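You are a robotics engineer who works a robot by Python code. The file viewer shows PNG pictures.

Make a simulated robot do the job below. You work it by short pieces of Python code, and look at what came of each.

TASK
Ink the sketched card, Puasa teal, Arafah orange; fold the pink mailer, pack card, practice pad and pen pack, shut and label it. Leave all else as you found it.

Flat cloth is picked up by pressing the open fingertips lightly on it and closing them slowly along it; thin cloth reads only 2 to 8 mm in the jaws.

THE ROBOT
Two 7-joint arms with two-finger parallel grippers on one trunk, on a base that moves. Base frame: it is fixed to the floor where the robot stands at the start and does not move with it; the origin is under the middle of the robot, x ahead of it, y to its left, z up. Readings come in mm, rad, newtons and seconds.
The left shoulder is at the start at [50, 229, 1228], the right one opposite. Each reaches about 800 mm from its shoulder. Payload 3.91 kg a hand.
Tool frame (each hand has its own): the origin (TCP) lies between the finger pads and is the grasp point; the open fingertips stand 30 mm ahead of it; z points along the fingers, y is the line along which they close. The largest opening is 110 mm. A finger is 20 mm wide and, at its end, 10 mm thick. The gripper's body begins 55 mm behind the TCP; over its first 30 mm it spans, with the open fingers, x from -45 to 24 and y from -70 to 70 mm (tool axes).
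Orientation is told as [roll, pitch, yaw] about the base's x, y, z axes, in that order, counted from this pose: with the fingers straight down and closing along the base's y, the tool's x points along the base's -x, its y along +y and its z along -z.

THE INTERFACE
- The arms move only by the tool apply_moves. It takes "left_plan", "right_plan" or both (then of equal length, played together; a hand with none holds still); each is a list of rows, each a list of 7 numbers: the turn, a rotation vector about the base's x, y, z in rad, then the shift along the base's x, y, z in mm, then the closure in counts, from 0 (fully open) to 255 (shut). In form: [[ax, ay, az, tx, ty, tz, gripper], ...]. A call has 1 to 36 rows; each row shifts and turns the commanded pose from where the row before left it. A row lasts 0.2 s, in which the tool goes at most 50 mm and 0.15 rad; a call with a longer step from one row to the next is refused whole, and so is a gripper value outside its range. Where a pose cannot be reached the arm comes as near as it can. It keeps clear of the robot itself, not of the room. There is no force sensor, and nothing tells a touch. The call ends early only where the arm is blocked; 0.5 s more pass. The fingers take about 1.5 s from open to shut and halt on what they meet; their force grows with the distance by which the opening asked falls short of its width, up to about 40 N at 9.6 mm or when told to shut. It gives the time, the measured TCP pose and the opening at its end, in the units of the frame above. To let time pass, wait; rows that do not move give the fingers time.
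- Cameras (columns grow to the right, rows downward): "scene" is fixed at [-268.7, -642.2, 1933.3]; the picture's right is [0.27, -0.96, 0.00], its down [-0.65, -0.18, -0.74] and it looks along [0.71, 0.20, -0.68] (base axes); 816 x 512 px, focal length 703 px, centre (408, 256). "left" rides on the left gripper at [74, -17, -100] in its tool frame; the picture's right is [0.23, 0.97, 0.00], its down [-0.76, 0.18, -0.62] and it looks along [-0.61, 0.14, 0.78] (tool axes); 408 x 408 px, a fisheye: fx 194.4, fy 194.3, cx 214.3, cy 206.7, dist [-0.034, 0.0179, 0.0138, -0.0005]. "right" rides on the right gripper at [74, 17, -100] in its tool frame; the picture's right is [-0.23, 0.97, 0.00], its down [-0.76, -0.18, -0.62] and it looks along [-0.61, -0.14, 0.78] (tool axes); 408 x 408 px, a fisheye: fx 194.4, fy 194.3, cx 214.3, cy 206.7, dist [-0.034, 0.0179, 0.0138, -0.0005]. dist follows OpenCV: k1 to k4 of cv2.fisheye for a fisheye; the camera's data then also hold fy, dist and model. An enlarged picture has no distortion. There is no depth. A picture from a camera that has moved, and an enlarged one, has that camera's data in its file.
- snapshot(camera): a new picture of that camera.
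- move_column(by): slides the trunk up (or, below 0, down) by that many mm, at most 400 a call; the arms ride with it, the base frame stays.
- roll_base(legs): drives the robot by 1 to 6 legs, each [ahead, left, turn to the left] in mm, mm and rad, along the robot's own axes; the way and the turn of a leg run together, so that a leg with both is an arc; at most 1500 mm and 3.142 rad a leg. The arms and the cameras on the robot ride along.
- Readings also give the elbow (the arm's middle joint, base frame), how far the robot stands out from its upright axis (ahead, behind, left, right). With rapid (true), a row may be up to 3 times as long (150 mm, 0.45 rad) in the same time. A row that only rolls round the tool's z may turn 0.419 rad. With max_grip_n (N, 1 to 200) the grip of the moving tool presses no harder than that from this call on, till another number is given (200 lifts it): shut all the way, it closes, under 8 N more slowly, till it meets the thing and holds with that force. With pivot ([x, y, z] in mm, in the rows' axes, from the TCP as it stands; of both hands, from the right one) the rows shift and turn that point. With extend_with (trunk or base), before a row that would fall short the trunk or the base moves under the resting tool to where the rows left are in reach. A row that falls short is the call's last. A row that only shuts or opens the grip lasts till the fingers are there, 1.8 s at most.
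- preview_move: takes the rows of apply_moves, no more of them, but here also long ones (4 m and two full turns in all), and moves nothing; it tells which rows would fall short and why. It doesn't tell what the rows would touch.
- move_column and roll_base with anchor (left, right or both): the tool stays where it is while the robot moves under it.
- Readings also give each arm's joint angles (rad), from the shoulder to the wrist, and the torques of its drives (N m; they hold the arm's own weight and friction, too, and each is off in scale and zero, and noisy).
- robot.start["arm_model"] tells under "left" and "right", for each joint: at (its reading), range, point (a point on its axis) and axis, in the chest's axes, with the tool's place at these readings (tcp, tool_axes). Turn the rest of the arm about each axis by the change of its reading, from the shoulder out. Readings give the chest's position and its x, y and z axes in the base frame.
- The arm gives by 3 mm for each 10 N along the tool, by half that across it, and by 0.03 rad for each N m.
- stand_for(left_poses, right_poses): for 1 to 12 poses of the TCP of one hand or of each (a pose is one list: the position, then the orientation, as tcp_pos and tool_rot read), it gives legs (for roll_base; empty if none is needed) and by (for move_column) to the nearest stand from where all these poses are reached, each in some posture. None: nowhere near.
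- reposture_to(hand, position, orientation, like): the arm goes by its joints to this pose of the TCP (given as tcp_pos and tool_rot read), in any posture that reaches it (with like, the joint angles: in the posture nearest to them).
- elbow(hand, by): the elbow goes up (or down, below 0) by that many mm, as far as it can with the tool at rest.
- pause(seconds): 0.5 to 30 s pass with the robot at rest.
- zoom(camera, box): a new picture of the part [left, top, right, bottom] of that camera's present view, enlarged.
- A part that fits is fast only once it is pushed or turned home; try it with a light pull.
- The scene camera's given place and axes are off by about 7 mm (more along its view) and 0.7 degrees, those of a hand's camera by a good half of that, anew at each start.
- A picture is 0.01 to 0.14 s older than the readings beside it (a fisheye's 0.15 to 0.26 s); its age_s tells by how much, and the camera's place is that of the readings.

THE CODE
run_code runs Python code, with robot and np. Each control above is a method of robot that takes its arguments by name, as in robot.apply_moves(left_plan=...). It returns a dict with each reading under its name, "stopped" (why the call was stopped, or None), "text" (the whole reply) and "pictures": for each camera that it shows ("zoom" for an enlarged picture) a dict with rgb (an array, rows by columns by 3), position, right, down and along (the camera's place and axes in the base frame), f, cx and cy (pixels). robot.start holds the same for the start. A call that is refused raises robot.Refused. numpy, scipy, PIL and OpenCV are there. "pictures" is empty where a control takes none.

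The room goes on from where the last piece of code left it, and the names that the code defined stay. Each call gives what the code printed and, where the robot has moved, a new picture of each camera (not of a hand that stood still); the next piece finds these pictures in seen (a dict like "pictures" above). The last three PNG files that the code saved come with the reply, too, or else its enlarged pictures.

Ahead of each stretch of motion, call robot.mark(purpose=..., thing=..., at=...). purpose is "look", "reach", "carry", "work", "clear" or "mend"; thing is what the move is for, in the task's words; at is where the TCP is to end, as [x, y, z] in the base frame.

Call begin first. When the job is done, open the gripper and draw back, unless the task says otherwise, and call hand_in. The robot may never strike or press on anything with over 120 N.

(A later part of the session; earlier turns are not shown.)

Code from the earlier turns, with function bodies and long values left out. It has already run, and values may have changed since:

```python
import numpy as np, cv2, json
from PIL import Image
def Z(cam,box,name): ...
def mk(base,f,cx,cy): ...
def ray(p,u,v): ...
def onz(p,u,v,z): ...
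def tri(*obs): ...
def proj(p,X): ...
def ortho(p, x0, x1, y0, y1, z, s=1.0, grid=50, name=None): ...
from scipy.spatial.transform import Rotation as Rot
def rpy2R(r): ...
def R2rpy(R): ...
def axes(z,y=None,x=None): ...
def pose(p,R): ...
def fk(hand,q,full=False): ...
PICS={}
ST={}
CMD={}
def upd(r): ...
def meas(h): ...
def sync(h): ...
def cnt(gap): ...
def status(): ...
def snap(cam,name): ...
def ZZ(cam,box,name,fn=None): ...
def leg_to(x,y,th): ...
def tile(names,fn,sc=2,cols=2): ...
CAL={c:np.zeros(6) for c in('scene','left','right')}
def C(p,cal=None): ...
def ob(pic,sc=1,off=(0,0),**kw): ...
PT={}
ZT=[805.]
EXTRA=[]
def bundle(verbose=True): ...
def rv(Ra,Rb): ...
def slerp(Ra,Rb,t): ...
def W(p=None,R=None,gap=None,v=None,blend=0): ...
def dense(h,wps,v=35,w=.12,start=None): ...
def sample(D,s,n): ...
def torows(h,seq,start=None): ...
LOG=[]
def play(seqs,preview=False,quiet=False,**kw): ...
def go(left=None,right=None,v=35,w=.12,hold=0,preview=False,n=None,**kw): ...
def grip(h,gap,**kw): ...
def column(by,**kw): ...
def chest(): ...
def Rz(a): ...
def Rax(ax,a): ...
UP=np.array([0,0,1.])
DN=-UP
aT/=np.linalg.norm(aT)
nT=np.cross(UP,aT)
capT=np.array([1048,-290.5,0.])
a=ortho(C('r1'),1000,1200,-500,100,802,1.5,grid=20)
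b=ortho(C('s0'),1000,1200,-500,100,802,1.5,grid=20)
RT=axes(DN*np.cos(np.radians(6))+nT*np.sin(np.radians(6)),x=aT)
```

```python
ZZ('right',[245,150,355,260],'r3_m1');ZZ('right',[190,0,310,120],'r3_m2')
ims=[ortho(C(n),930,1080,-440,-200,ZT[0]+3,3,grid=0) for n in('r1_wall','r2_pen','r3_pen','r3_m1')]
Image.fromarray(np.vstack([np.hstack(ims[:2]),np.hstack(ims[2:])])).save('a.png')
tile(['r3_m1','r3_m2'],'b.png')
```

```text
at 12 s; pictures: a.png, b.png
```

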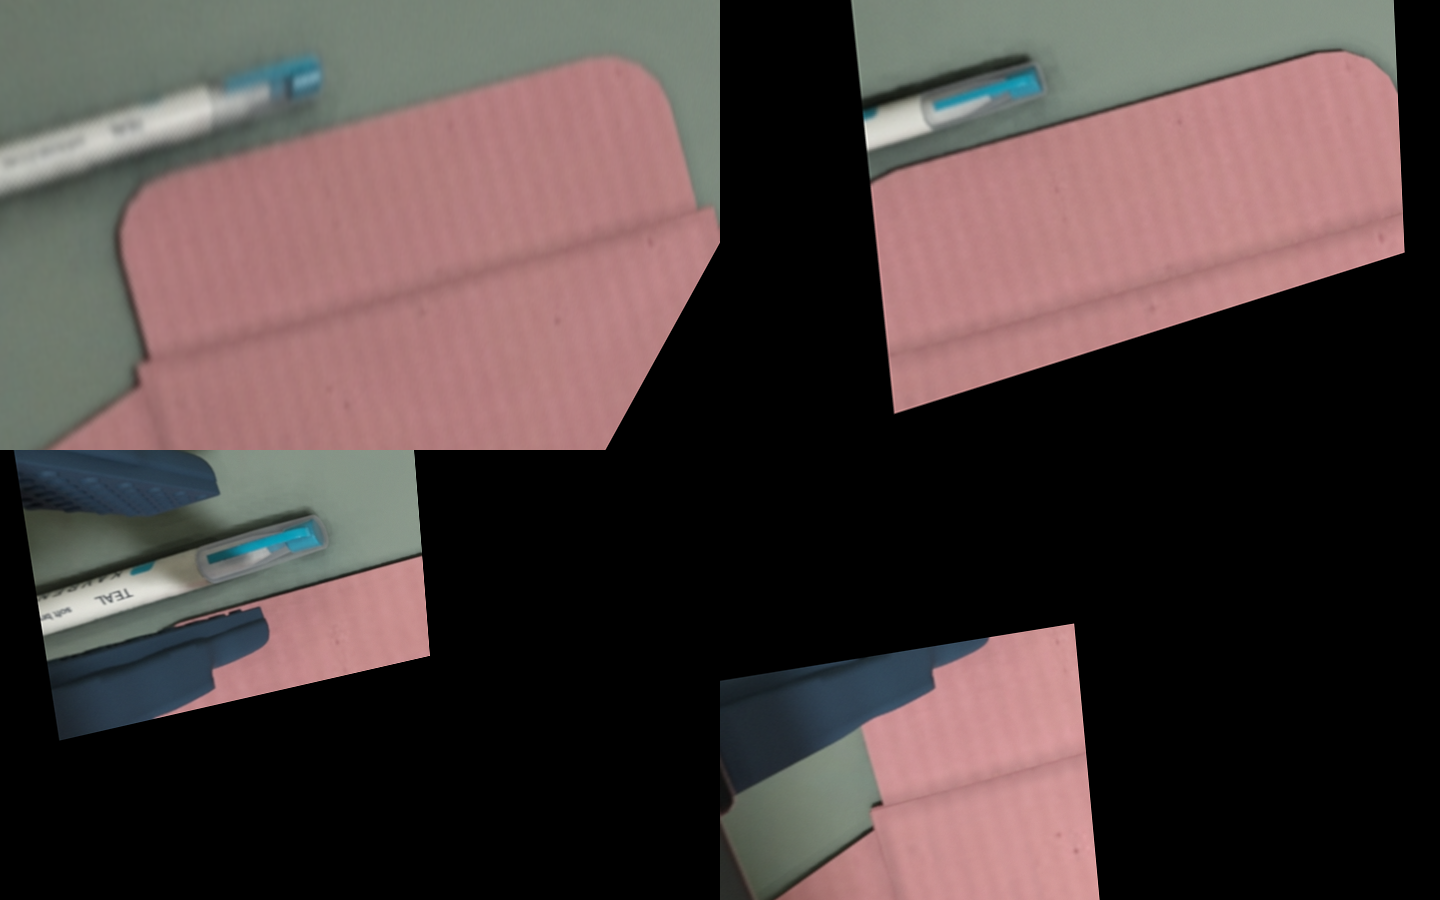

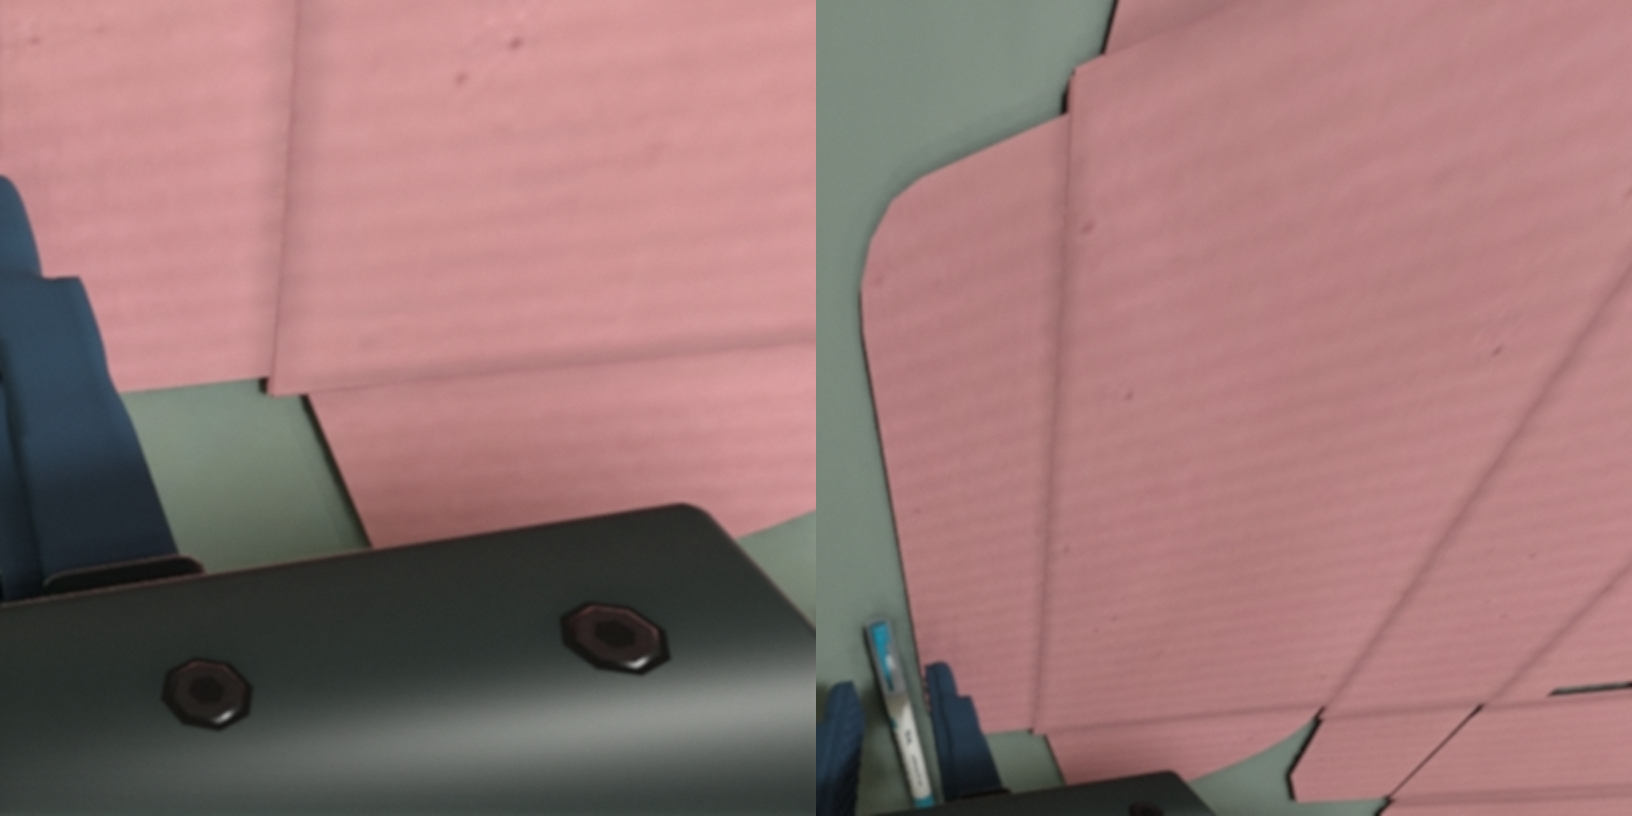

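```python
ob('r3_m1',2,mlid=(272,393),msa=(515,43),msb=(461,78),msg=(35,41))
ob('r1_wall',2,msa=(473,342),msb=(475,363),msd=(158,108),mse=(283,175),msf=(388,322))
ob('m2',msa=(495,179),msb=(485,167),msc=(629,51),msd=(766,136),mse=(678,164),msf=(573,140))
ob('r2_pen',2,msc=(559,434),msd=(782,55),msf=(786,495),msg=(620,613),pclip=(511,745))
ob('r3_m2',2,(816,0),msc=(917,511),msd=(1087,228),mse=(1129,396),msf=(1066,549),me1=(1296,800),me2=(1292,776))
ob('r1_pen',2,msg=(255,141),pclip=(305,374))
ob('r3_pen',2,(816,0),msg=(1541,269),pclip=(1305,535))
def tool_of(p):
    p=PICS[p] if isinstance(p,str) else p
    h=p['cam'];return np.array(p['st'][h+'_tcp_pos']),rpy2R(p['st'][h+'_tool_rot']),p['st'][h+'_finger_gap']
# nominal mounts (tool axes), from the start readings
MOUNT={}
for h,sg in(('left',-1),('right',1)):
    p=robot.start['pictures'][h];T=np.array(robot.start[h+'_tcp_pos']);R=rpy2R(robot.start[h+'_tool_rot'])
    MOUNT[h]=dict(position=R.T@(p['position']-T),right=R.T@p['right'],down=R.T@p['down'],along=R.T@p['along']);print(h,MOUNT[h])
def CT(p,cal=None):
    p=dict(PICS[p] if isinstance(p,str) else p);p.update(MOUNT[p['cam']]);return C(p,cal)
FO=[('r3_pen',(10,-1),((1164-816)/2,499/2)),('r3_pen',(10,1),((1424-816)/2,441/2)),('r1_label',(10,1),((940-816)/2,495/2)),('r1_label',(-10,1),((938-816)/2,590/2)),('r1_pen',(10,-1),(748/2,742/2))]
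def fres(cal,zt,P):
    return np.concatenate([(proj(CT(n,cal),[x,s*PICS[n]['st'][PICS[n]['cam']+'_finger_gap']/2,30])[0]-uv)/4 for n,(x,s),uv in FO])
print(fres(CAL,0,0)*4)
bundle(False)
print(fres(CAL,0,0)*4)
print(np.linalg.norm(PT['cTL']-PT['cTR']),np.linalg.norm(PT['cBL']-PT['cBR']),np.linalg.norm(PT['cTL']-PT['cBL']),np.linalg.norm(PT['cTR']-PT['cBR']))
print({n:np.round(PT[n],1).tolist() for n in PT if n[0] in'mp'})
```

```text
left {'position': array([ 73.4   , -16.2011, -98.9163]), 'right': array([0.2293, 0.9734, 0.0021]), 'down': array([-0.7609,  0.1806, -0.6232]), 'along': array([-0.607 ,  0.1413,  0.7821])}
right {'position': array([  73.9992,   17.    , -100.874 ]), 'right': array([-0.2276,  0.9738,  0.0003]), 'down': array([-0.7629, -0.1781, -0.6215]), 'along': array([-0.6052, -0.1417,  0.7834])}
[ -1.9734  -3.7453 -13.183   -0.0418 -12.2964   0.0214 -11.0249   0.7586   2.6017  -3.1525]
zt 801.45 +- 2.46 cost 26.7
scene [ 0.0002 -0.0062  0.0092] [  1.7  -2.6 -21.7] sd [0.0025 0.0023 0.0019] [3.8 4.1 3.8]
left [-0.0016  0.0024 -0.0028] [-2.9 -0.4  8. ] sd [0.0039 0.0037 0.0031] [1.5 1.8 2.8]
right [-0.0022 -0.0024 -0.0003] [-2.4 -0.1 -3.6] sd [0.0024 0.0017 0.0015] [0.9 1.5 2.2]
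[]
[11.4537 -2.3211  0.5849  1.4056 -3.3842  0.922  -2.7959  1.5773 11.4985 -2.2188]
148.1278567609452 147.8906336134982 105.23101693429936 104.85922328639224
{'md1': [920.8, -201.8, 804.3], 'md2': [872.0, -215.4, 803.5], 'me1': [789.4, -217.7, 803.5], 'me2': [808.5, -238.5, 804.0], 'mlid': [961.7, -248.1, 803.7], 'ms1': [848.5, -261.3, 804.6], 'ms2': [842.3, -300.3, 804.7], 'ms3': [802.3, -252.6, 800.9], 'ms4': [1070.9, -341.7, 775.8], 'mwLf': [718.9, -163.5, 803.8], 'mwLn': [592.1, -198.3, 803.8], 'msa': [948.4, -318.2, 804.3], 'msb': [953.9, -312.4, 804.7], 'msc': [1042.2, -352.5, 804.3], 'msd': [1003.2, -420.4, 804.3], 'mse': [976.7, -388.9, 804.4], 'msf': [979.7, -343.6, 804.6], 'msg': [1019.1, -311.9, 804.8], 'pclip': [1046.8, -274.9, 815.6]}
at 12 s; pictures: none, as the robot has not moved
```

```python
for n in('r1','r2','r3','l1'):
    p=PICS[n];T,R,g=tool_of(n);print(n,R.T@(p['position']-T),R.T@p['right'],R.T@p['along'])
```

```text
r1 [ 71.7253  18.4579 -99.8   ] [-0.2286  0.9735  0.0005] [-0.6072 -0.143   0.7817]
r2 [  73.0942   16.157  -101.7692] [-0.2275  0.9738  0.0006] [-0.6083 -0.1426  0.7808]
r3 [  72.6722   17.1752 -100.1147] [-0.2263  0.974   0.0007] [-0.6056 -0.1413  0.7831]
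l1 [ 76.5682 -16.0435 -99.9396] [0.226  0.9741 0.0013] [-0.6075  0.1398  0.7819]
at 12 s; pictures: none, as the robot has not moved
```

```python
snap('left','l2')
PICS['l0']['st']=PICS['r0']['st']=PICS['zl1']['st']=PICS['zr1']['st']={k:v for k,v in robot.start.items() if k not in('pictures','text')}
for n in('l0','l1','l2','r0','r1','r2','r3'):
    p=PICS[n];st=p['st'];c=np.array(st['chest position']);A=np.array(st['chest axes']).T;h=p['cam']
    P,R=fk(h,st[h+'_joint angles'])
    print(n,'tcp',np.round(A.T@(np.array(st[h+'_tcp_pos'])-c),1),'cam',np.round(A.T@(p['position']-c),1),'fk',np.round(P,1),'fkcam',np.round(P+R@np.array([74,17*(1 if h=='right' else -1),-100]),1),c,st[h+'_joint angles'])
for i in range(2):
    p=robot.snapshot(camera='right');print(p['pictures']['right']['position'],p['text'])
```

```text
l0 tcp [ 341.1   88.9 -204.8] cam [ 267.7   72.6 -105.9] fk [ 341.3   88.1 -204.7] fkcam [ 267.1   71.2 -104.8] [   0.2   -0.4 1227.8] [2.421, 0.133, -2.52, 2.157, 2.222, -0.625, 1.241]
l1 tcp [ 342.7   86.5 -205. ] cam [ 266.2   70.2 -105. ] fk [ 341.3   88.1 -204.7] fkcam [ 267.1   71.2 -104.8] [ 230.9 -320.7 1228.4] [2.421, 0.133, -2.52, 2.157, 2.222, -0.625, 1.241]
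l2 tcp [ 340.8   88.8 -205.1] cam [ 267.1   70.7 -106.2] fk [ 341.    88.8 -206.9] fkcam [ 267.1   71.7 -106.8] [ 232.4 -321.4 1109. ] [2.416, 0.131, -2.524, 2.157, 2.218, -0.621, 1.244]
r0 tcp [ 342.3 -590.2 -270.6] cam [ 268.2 -573.2 -169.8] fk [ 341.6 -590.9 -270.5] fkcam [ 267.7 -573.7 -170.4] [   0.2   -0.4 1227.8] [0.059, 1.686, -0.45, 1.511, 1.717, -1.192, -0.117]
r1 tcp [ 340.9 -593.2 -271. ] cam [ 269.2 -574.7 -171.2] fk [ 341.6 -590.9 -270.5] fkcam [ 267.7 -573.7 -170.4] [ 230.9 -320.7 1228.4] [0.059, 1.686, -0.45, 1.511, 1.717, -1.192, -0.117]
r2 tcp [ 245.9 -771.7 -239.5] cam [ 170.2 -788.8 -139.8] fk [ 246.7 -770.1 -238. ] fkcam [ 169.7 -787.  -140.3] [ 230.9 -320.7 1228.4] [0.265, 1.758, -0.855, 0.962, 2.059, -1.122, -1.361]
r3 tcp [ 246.4 -770.1 -239.1] cam [ 170.3 -785.8 -141.3] fk [ 246.5 -770.2 -239.8] fkcam [ 169.5 -786.8 -141.9] [ 232.4 -321.4 1109. ] [0.25, 1.758, -0.85, 0.962, 2.065, -1.115, -1.36]
[1035.1 -368.5  967.6] taken
[1035.1 -368.5  967.6] taken
at 12 s; pictures: none, as the robot has not moved
```

```python
for h,sg in(('left',-1),('right',1)):
    al=np.array([-.6066,-.142*sg,.7822]);al/=np.linalg.norm(al);rt=np.array([-.228*sg,.9737,0]);rt-=al*(al@rt);rt/=np.linalg.norm(rt)
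    MOUNT[h]=dict(position=np.array([74.,17*sg,-100]),right=rt,down=np.cross(al,rt),along=al)
def Mx(p): return np.stack([p['right'],p['down'],p['along']],1)
def fuse(p):
    if 'T' in p or p['cam']=='scene': return p
    h=p['cam'];st=p.get('st') or PICS['l0']['st'];m=MOUNT[h]
    R1=rpy2R(st[h+'_tool_rot']);R2=Mx(p)@Mx(m).T;U,_,Vt=np.linalg.svd(R1+R2);R=U@Vt
    c=np.array(st['chest position']);A=np.array(st['chest axes']).T;P,_=fk(h,st[h+'_joint angles'])
    T=(np.array(st[h+'_tcp_pos'])+p['position']-R@m['position']+.5*(c+A@P))/2.5
    p['T']=T;p['R']=R;p['position']=T+R@m['position'];p['right'],p['down'],p['along']=(R@Mx(m)).T
    return p
for p in PICS.values(): fuse(p)
_snap,_ZZ=snap,ZZ
def snap(cam,name): return fuse(_snap(cam,name))
def ZZ(cam,box,name,fn=None): return fuse(_ZZ(cam,box,name,fn))
def fres(cal,zt,P):
    return np.concatenate([(proj(CT(n,cal),[x,s*(PICS[n]['st'][PICS[n]['cam']+'_finger_gap']/2+1.4),30])[0]-uv)/2.5 for n,(x,s),uv in FO])
def a6(cal,zt,P):
    d=lambda a,b:np.linalg.norm(P[a]-P[b])
    return np.array([d('cTL','cTR')-148,d('cBL','cBR')-148,d('cTL','cBL')-105,d('cTR','cBR')-105])/.5
EXTRA[:]=[fres,a6]
bundle(False);print(fres(CAL,0,0)*2.5)
zt=ZT[0]
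p=PICS['r3_pen'];print(p['T'])
im=ortho(C('r3_pen'),1010,1075,-320,-240,zt+6,12,grid=5,name='a.png')
```

```text
zt 800.55 +- 1.05 cost 26.1
scene [-0.0006 -0.0067  0.0088] [  2.2  -2.5 -20.1] sd [0.0023 0.0021 0.0017] [3.5 3.9 2.8]
left [-0.0014  0.0027 -0.0004] [-2.5 -1.2  7.1] sd [0.0037 0.0036 0.0029] [1.4 1.7 2.1]
right [-0.0025 -0.0026 -0.0009] [-1.  -0.4 -2.3] sd [0.0023 0.0014 0.0014] [0.4 0.5 1.1]
[('r3_m2', 'msd', array([ 0.4, -1.7]))]
[-0.9058 -0.3948  1.6445  0.5108 -0.7675 -0.0252 -0.4317  1.4061  2.0979 -0.7193]
[1040.1859 -290.5353  869.6846]
at 12 s; pictures: a.png
```

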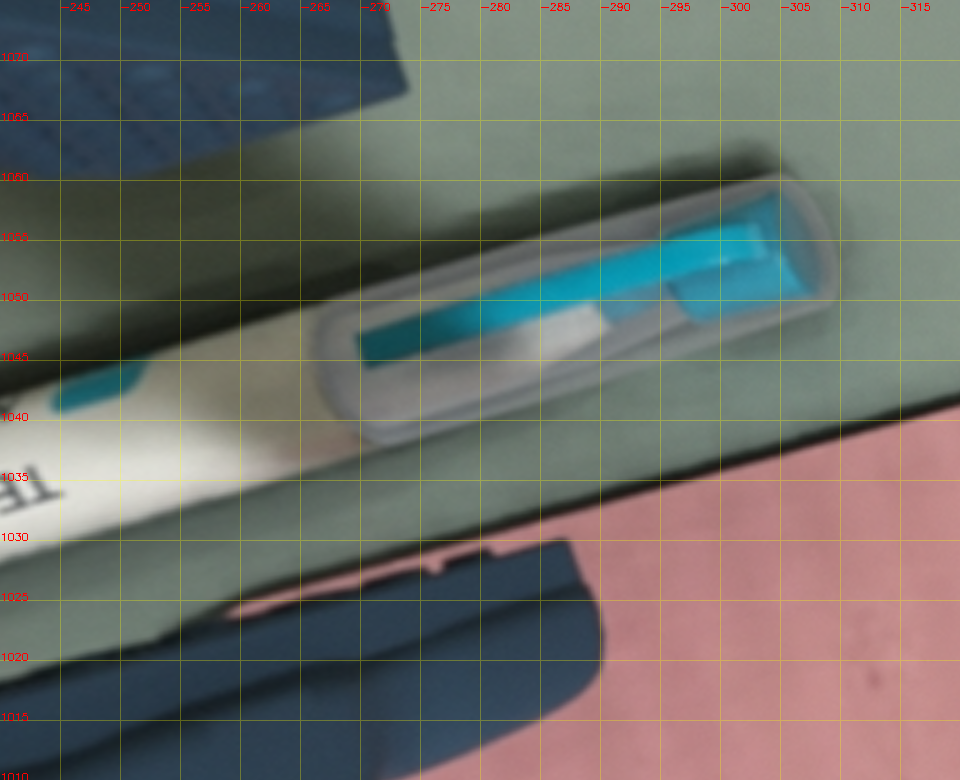

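```python
aT=np.array([.287,-.958,0]);aT/=np.linalg.norm(aT);nT=np.cross(UP,aT)
RT=axes(DN*np.cos(np.radians(4))+nT*np.sin(np.radians(4)),x=aT)
capT=np.array([1050.4,-291.2,0.])
tip=lambda p,R,d=30:np.array(p,float)-R[:,2]*d
go(right=[W(tip(capT+nT*2+UP*822,RT),RT,gap=20,v=10),W(tip(capT+nT*2+UP*806,RT),v=6),W(tip(capT+nT*4+UP*802.5,RT),v=3)])
ZZ('right',[170,130,260,220],'r4_pen');tile(['r4_pen'],'a.png',cols=1)
print(ST['right_joint torques'])
```

```text
t=14.2 stop=None base=[237.2, -323.9, 1.297] chest_z=1110
 l p=[238.   30.9 903.5] rpy=[0.001, 0.001, 1.3] gap=109.9  err=[-0.4  0.2 -0.4] rerr=[0. 0. 0.] q=[ 2.42  0.13 -2.52  2.15  2.22 -0.62  1.25] elbow=[  55.    4. 1331.]
 r p=[1051.9 -290.5  834.1] rpy=[-0.073, 0.001, 1.869] gap=19.8  err=[-0.3  0.2  1.7] rerr=[-0.    -0.003  0.007] q=[ 0.26  1.58 -0.7   0.77  1.89 -1.2  -1.42] elbow=[ 772. -401. 1106.]
[3.32, 10.54, 5.6, -1.35, -0.22, 0.51, -0.03]
at 14 s; pictures: scene, right, a.png
```

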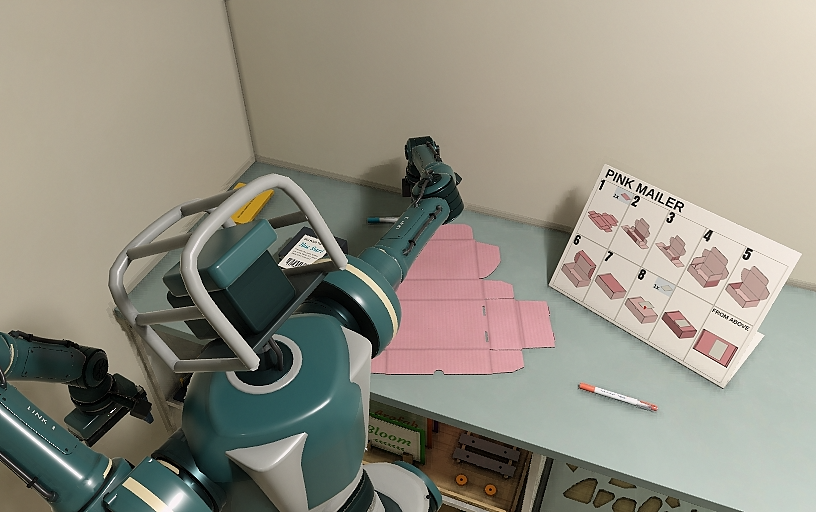

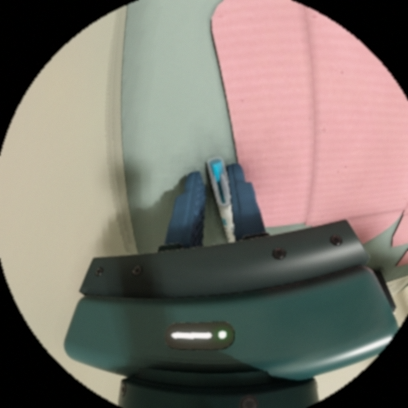

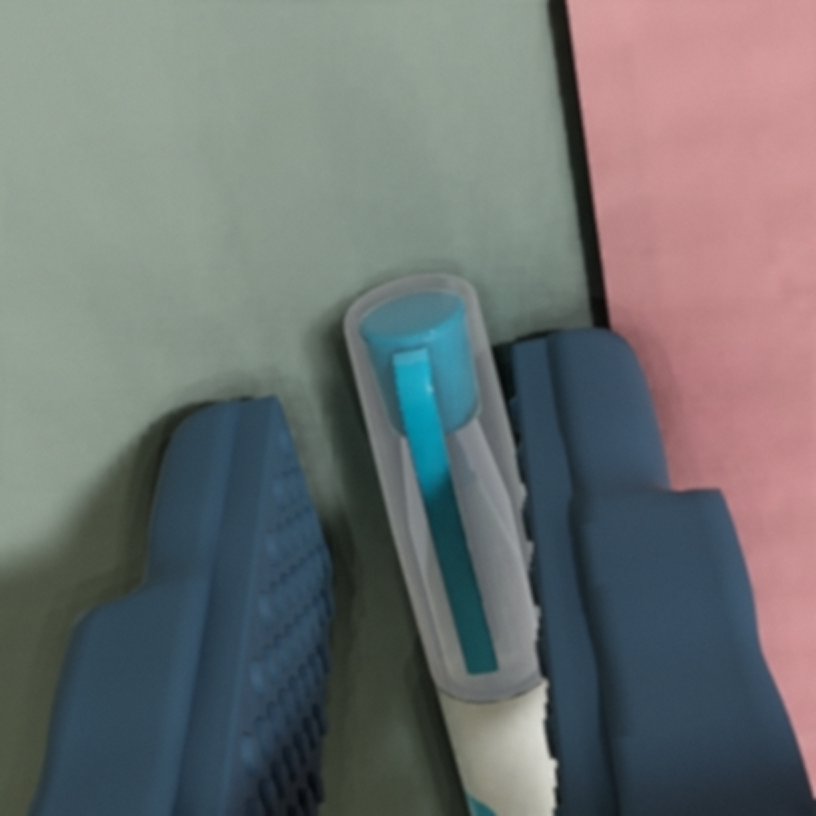

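```python
grip('right',0)
ZZ('right',[170,130,260,220],'r5_pen')
print(ST['right_joint torques'])
tile(['r5_pen'],'a.png',cols=1)
```

```text
t=14.7 stop=None base=[237.3, -323.9, 1.297] chest_z=1110
 l p=[238.1  30.8 903.4] rpy=[0.001, 0.001, 1.3] gap=109.9  err=[-0.3  0.1 -0.5] rerr=[0. 0. 0.] q=[ 2.42  0.13 -2.52  2.15  2.22 -0.62  1.25] elbow=[  55.    4. 1331.]
 r p=[1051.4 -289.8  832.7] rpy=[-0.073, 0.001, 1.869] gap=11.6  err=[-0.8  0.9  0.3] rerr=[-0.    -0.003  0.007] q=[ 0.26  1.58 -0.7   0.77  1.9  -1.2  -1.42] elbow=[ 772. -401. 1106.]
[2.49, 11.13, 4.94, -0.82, 0.08, 0.38, 0.05]
at 15 s; pictures: scene, right, a.png
```

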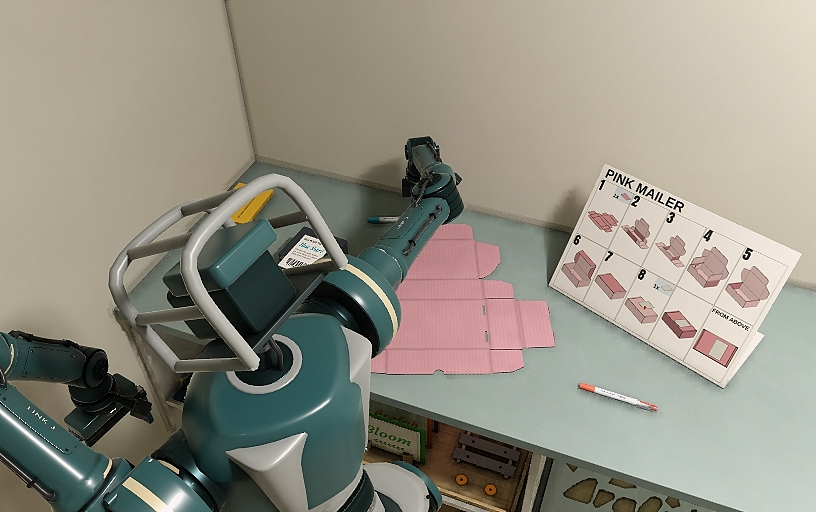

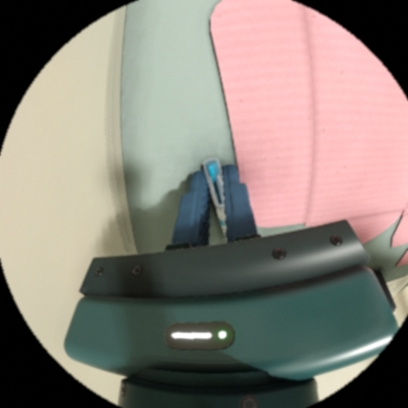

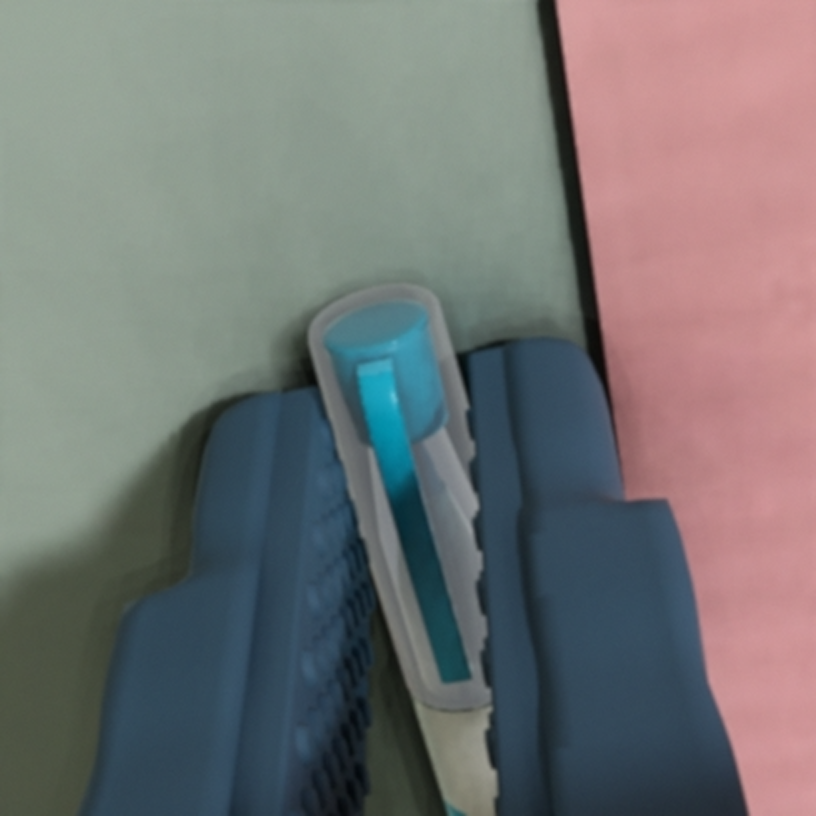

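```python
def CH(f,l,z):
    c,A=chest();p=c+A@np.array([f,l,0.]);p[2]=z;return p
def CR(z,x=None,y=None):
    c,A=chest();return axes(A@np.array(z,float),x=None if x is None else A@np.array(x,float),y=None if y is None else A@np.array(y,float))
PENZ=26.4
def handover():
    RR=CR((0,1,-1),x=(0,-1,-1));RL=CR((0,-1,-1),x=(-1,0,0));cap=CH(430,-40,960)
    return cap-RR[:,2]*PENZ,RR,cap+RL[:,2]*-102,RL
pR,RR,pL,RL=handover()
p0=CMD['right'][0]
wr=[W(p0+UP*70-nT*15,blend=30,v=25),W(p0+UP*140-nT*130,blend=80),W(pR,RR)]
wl=[W(pL-RL[:,2]*85,RL,gap=34)]
go(left=wl,right=wr,preview=True)
```

```text
27 rows; every row is in reach
at 15 s; pictures: scene
```

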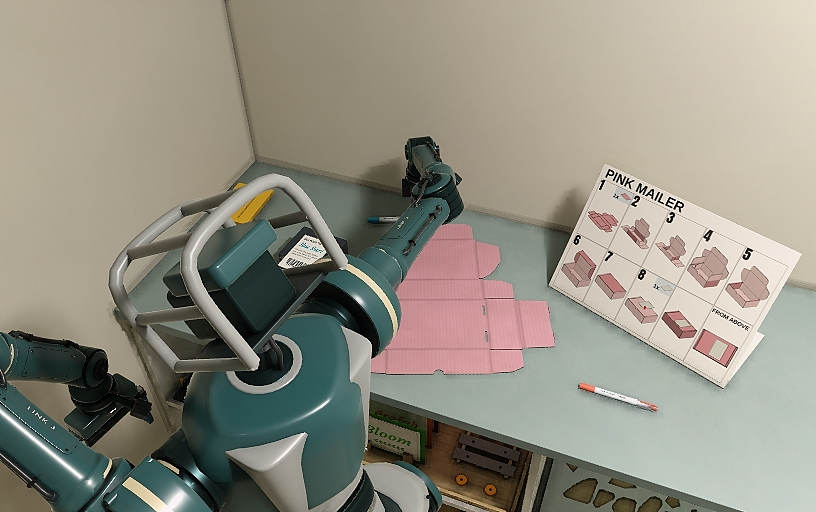

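```python
W1=(222,-260,np.radians(25))
def handover(st):
    A=Rz(np.degrees(st[2]));c=np.array([st[0],st[1],0])
    RR=axes(A@[0,1,-1],x=A@[0,-1,-1]);RL=axes(A@[0,-1,-1],x=A@[-1,0,0]);cap=c+A@np.array([420,-40,960.])
    return cap-RR[:,2]*PENZ,RR,cap+RL[:,2]*-102,RL
pR,RR,pL,RL=handover(W1);print(pR,pL)
wr=[W(p0+UP*70-nT*15,blend=40,v=25),W(p0+UP*140-nT*150,blend=100),W(pR,RR)]
r=go(right=wr,preview=True)
if 'every row' in r['text']:
    robot.mark(purpose='carry',thing='teal pen',at=[float(x) for x in pR])
    go(right=wr)
    snap('right','r6')
    c,A=chest();ST['robot x, y, heading']=[c[0],c[1],np.arctan2(A[1,0],A[0,0])]
    r=upd(robot.roll_base(legs=[leg_to(*W1)],anchor='right'));print(r['stopped']);sync('left');status();print(ST['chest position'],ST['chest axes'])
```

```text
[ 627.4433 -135.6713  978.6676] [ 589.0727  -53.3853 1032.1249]
18 rows; every row is in reach
t=18.9 stop=None base=[237.2, -323.9, 1.297] chest_z=1106
 l p=[238.4  30.8 903.6] rpy=[0.001, 0.001, 1.3] gap=109.9  err=[ 0.   0.1 -0.3] rerr=[0. 0. 0.] q=[ 2.42  0.14 -2.52  2.16  2.22 -0.63  1.24] elbow=[  54.    4. 1326.]
 r p=[ 628.6 -137.4  979.3] rpy=[-0.012, -0.782, 2.014] gap=11.6  err=[ 1.2 -1.7  0.6] rerr=[ 0.001 -0.009 -0.002] q=[ 0.93  2.26 -1.17  2.5   2.3  -0.52 -0.82] elbow=[ 670. -538. 1221.]
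None
t=26.4 stop=None base=[218.5, -261.8, 0.431] chest_z=1105
 l p=[495.  -38.  903.9] rpy=[0.0, 0.0, 0.432] gap=109.9  err=[0. 0. 0.] rerr=[0. 0. 0.] q=[ 2.42  0.14 -2.52  2.16  2.22 -0.64  1.24] elbow=[ 349.   88. 1326.]
 r p=[ 629.1 -138.4  978.1] rpy=[-0.013, -0.782, 2.012] gap=11.5  err=[ 1.7 -2.7 -0.6] rerr=[ 0.001 -0.01  -0.004] q=[ 1.    0.7  -0.83  1.96  1.65 -1.35 -0.49] elbow=[ 634. -527.  982.]
[220.4, -261.7, 1104.7] [[0.9088, 0.4172, 0.0002], [-0.4172, 0.9088, 0.0003], [0.0, -0.0003, 1.0]]
at 26 s; pictures: scene, right, left
```

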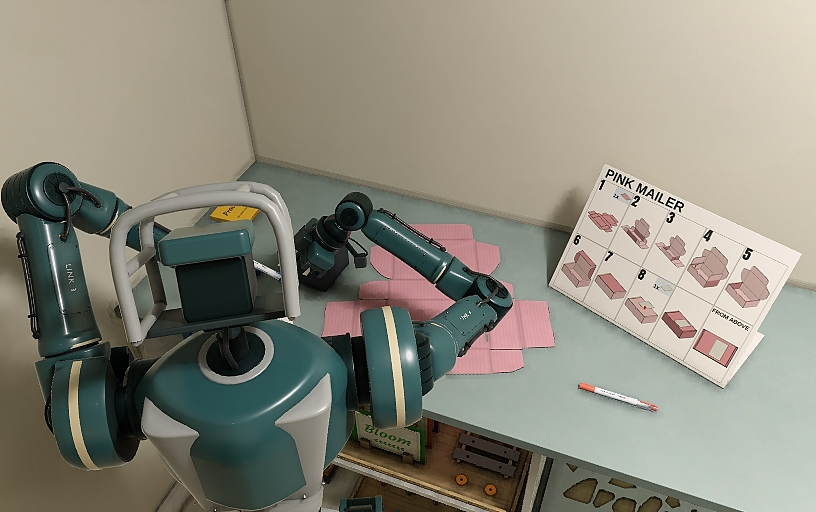

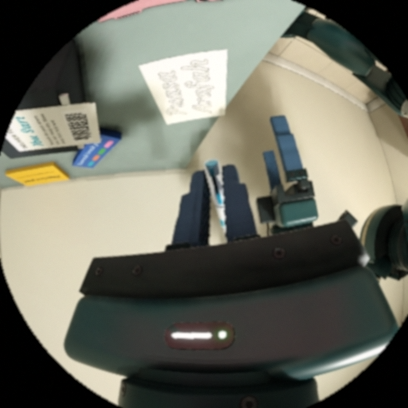

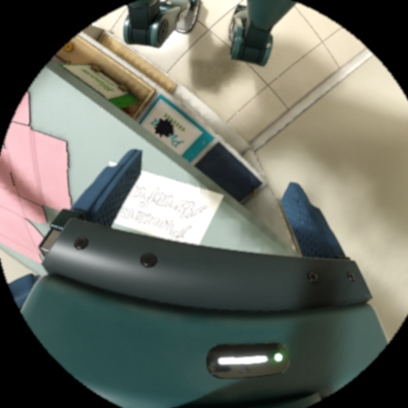

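```python
snap('left','l3');snap('right','r7')
ZZ('left',[105,160,230,255],'l3_card');ZZ('right',[130,40,240,135],'r7_card');ZZ('right',[5,85,130,190],'r7_items');ZZ('left',[0,95,80,230],'l3_m')
ZZ('left',[270,170,350,250],'l3_f2');ZZ('left',[85,140,165,220],'l3_f1')
tile(['l3_card','r7_card'],'a.png');tile(['r7_items','l3_m'],'b.png');tile(['l3_f1','l3_f2'],'c.png')
```

```text
at 26 s; pictures: a.png, b.png, c.png
```

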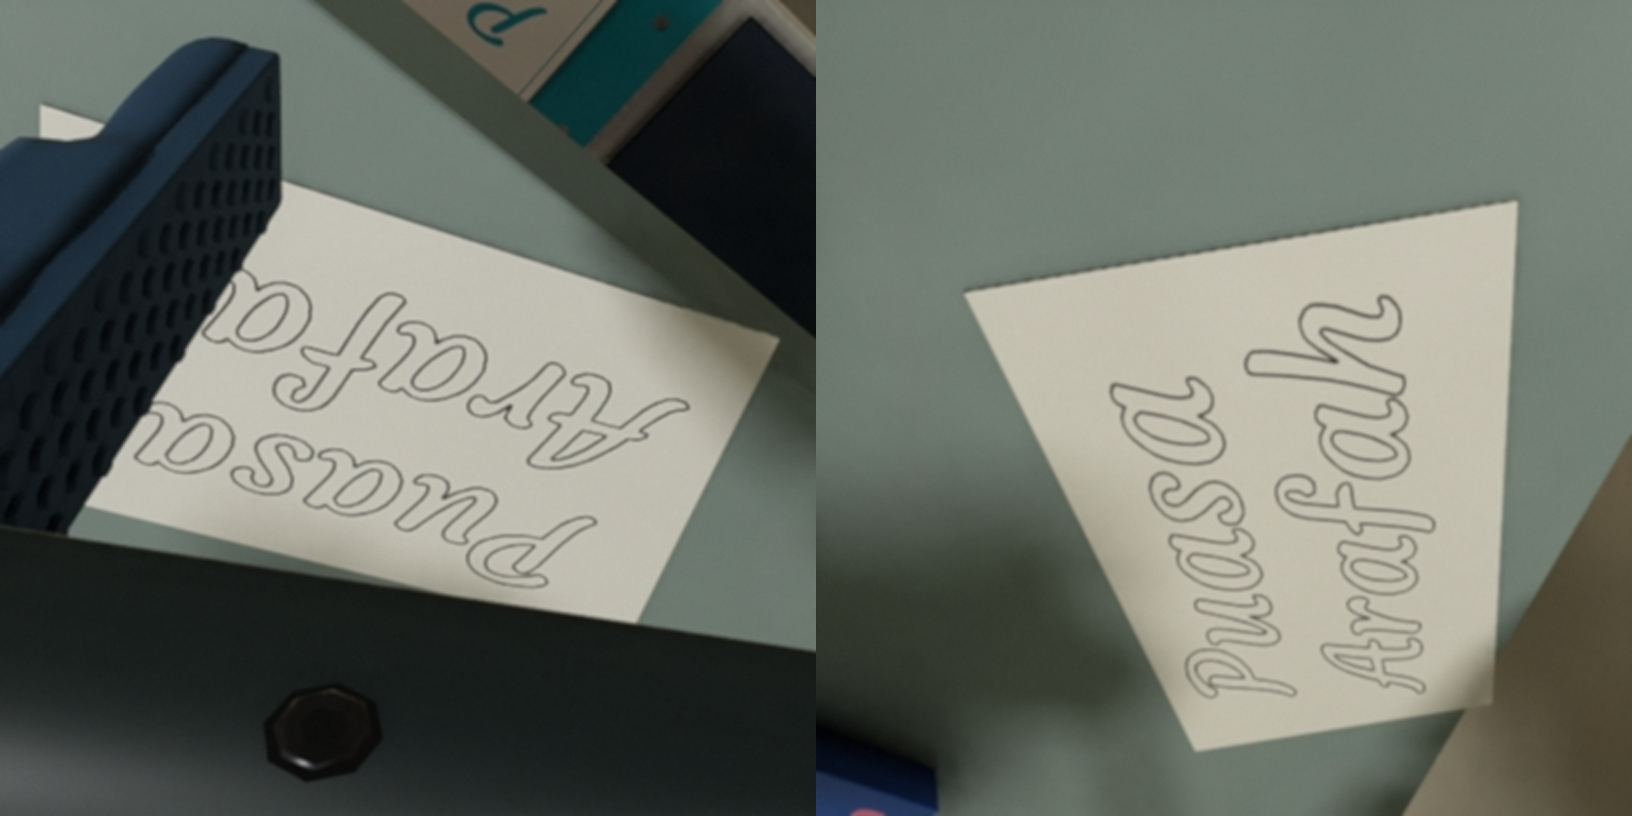

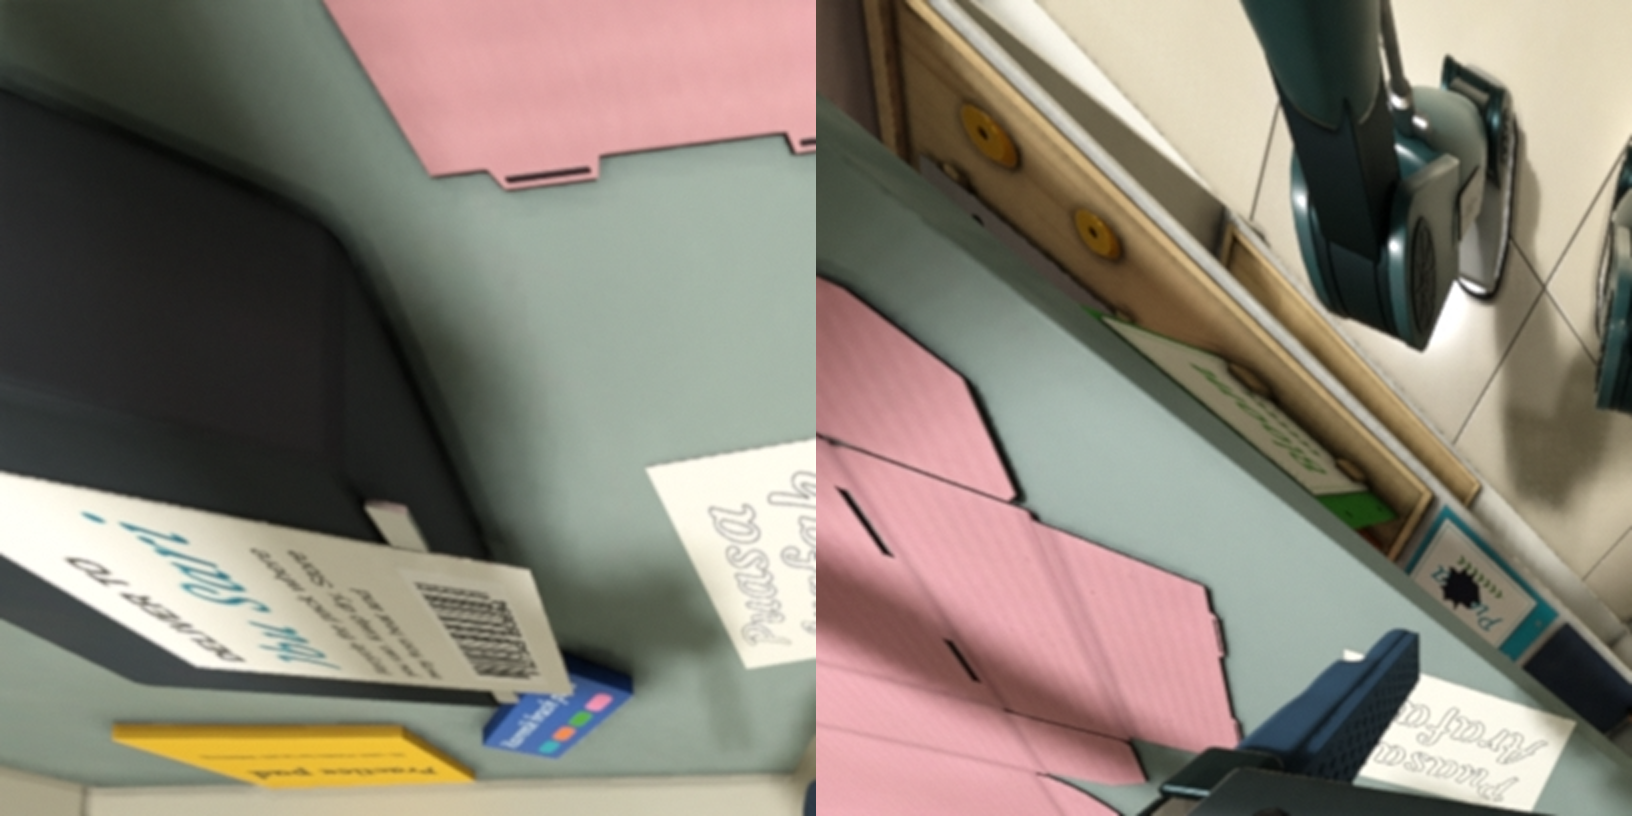

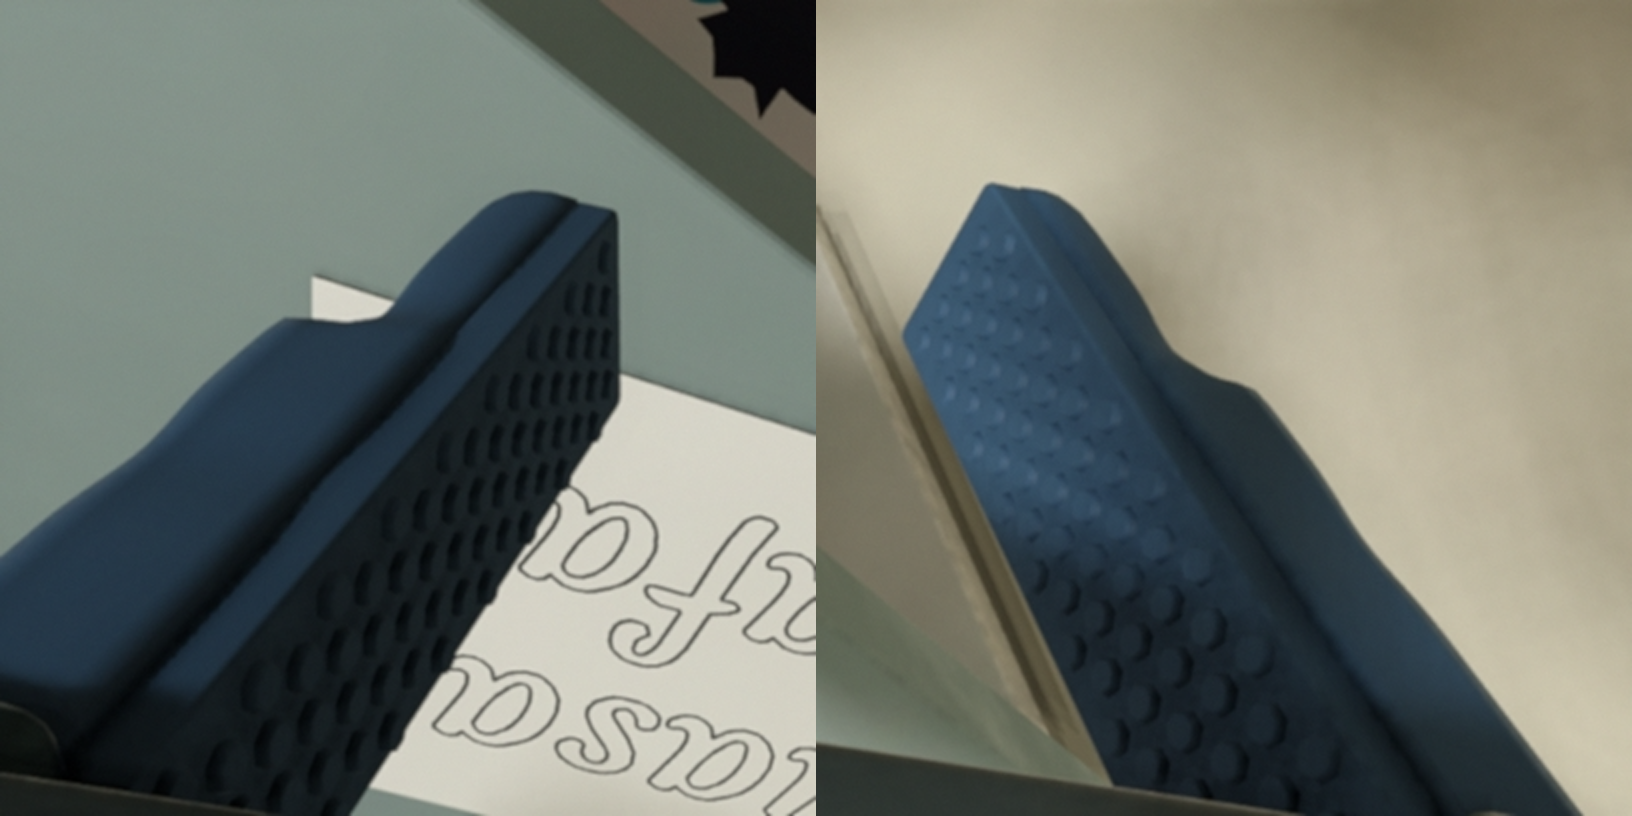

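```python
ob('l3_card',2,cBR=(41,104),cBL=(779,340))
ob('r7_card',2,(816,0),cTR=(965,292),cBR=(1517,202),cBL=(1492,702),cTL=(1196,751))
ob('r7_items',2,mwLf=(432,176),lBR=(530,569),lBL=(572,694),lTL=(197,666))
ob('l3_m',2,(816,0),mwLn=(1204,587))
FO+=[('l3_f1',(10,-1),(616/2,211/2)),('l3_f1',(-10,-1),(620/2,399/2)),('l3_f2',(10,1),((990-816)/2,183/2)),('l3_f2',(-10,1),((903-816)/2,335/2))]
bundle(False);print(fres(CAL,0,0)*2.5);zt=ZT[0]
print({n:np.round(PT[n],1).tolist() for n in PT if n[0] in'cl'})
T,R=PICS['r7']['T'],PICS['r7']['R'];print(T,CMD['right'][0])
capP=T+R[:,2]*PENZ;axP=R[:,0]
RL=axes(axP,x=RL[:,0]);pL=capP-axP*102
wl=[W(CH(355,130,1075),slerp(CMD['left'][1],RL,.8),gap=32,blend=50),W(pL-axP*78,RL)]
r=go(left=wl,preview=True)
if 'every row' in r['text']:
    robot.mark(purpose='reach',thing='teal pen',at=[float(x) for x in pL])
    go(left=wl)
    snap('left','l4');ZZ('left',[165,90,275,200],'l4_pen');ZZ('right',[165,130,275,240],'r8_pen');tile(['l4_pen','r8_pen'],'a.png')
```

```text
zt 799.95 +- 0.52 cost 37.3
scene [-0.0005 -0.0077  0.0081] [  3.7  -2.4 -16.5] sd [0.0022 0.002  0.0013] [3.4 3.7 1.7]
left [0.0038 0.0005 0.0014] [-2.5  0.9  9.7] sd [0.0025 0.0022 0.0017] [0.4 0.5 0.5]
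right [-0.0036 -0.0024 -0.0016] [-1.1 -0.7 -1.3] sd [0.0017 0.0011 0.0011] [0.4 0.4 0.5]
[('r3_m2', 'msd', array([ 0.4, -1.8]))]
[-1.1227 -0.7361  2.3989  0.0698  0.6023 -0.3972  0.7687  1.3836  1.2008 -0.8804 -0.9585 -0.3575 -1.3135  3.5344  0.2745 -1.2549 -0.5859  1.0784]
{'cBL': [541.9, 11.3, 800.3], 'cBR': [584.7, -130.2, 800.4], 'cTL': [642.2, 42.0, 800.4], 'cTR': [684.9, -99.7, 800.4], 'lBL': [733.9, -47.7, 874.3], 'lBR': [720.3, -122.7, 874.5], 'lTL': [846.3, -68.4, 875.1], 'lTR': [832.2, -143.4, 875.5]}
[ 628.907  -138.6379  977.4552] [ 627.4433 -135.6713  978.6676]
9 rows; every row is in reach
t=28.6 stop=None base=[218.5, -261.8, 0.431] chest_z=1105
 l p=[ 563.7   -7.7 1085.4] rpy=[-0.79, 0.0, 0.437] gap=31.3  err=[-3.  -1.4 -0.2] rerr=[-0.003  0.002 -0.002] q=[ 2.2   0.87 -1.99  1.91  2.51 -0.92  0.75] elbow=[ 240.  248. 1222.]
 r p=[ 629.2 -138.3  978.2] rpy=[-0.013, -0.782, 2.012] gap=11.5  err=[ 1.8 -2.6 -0.5] rerr=[ 0.001 -0.01  -0.004] q=[ 1.    0.7  -0.83  1.96  1.65 -1.35 -0.49] elbow=[ 634. -527.  982.]
at 29 s; pictures: scene, left, a.png
```

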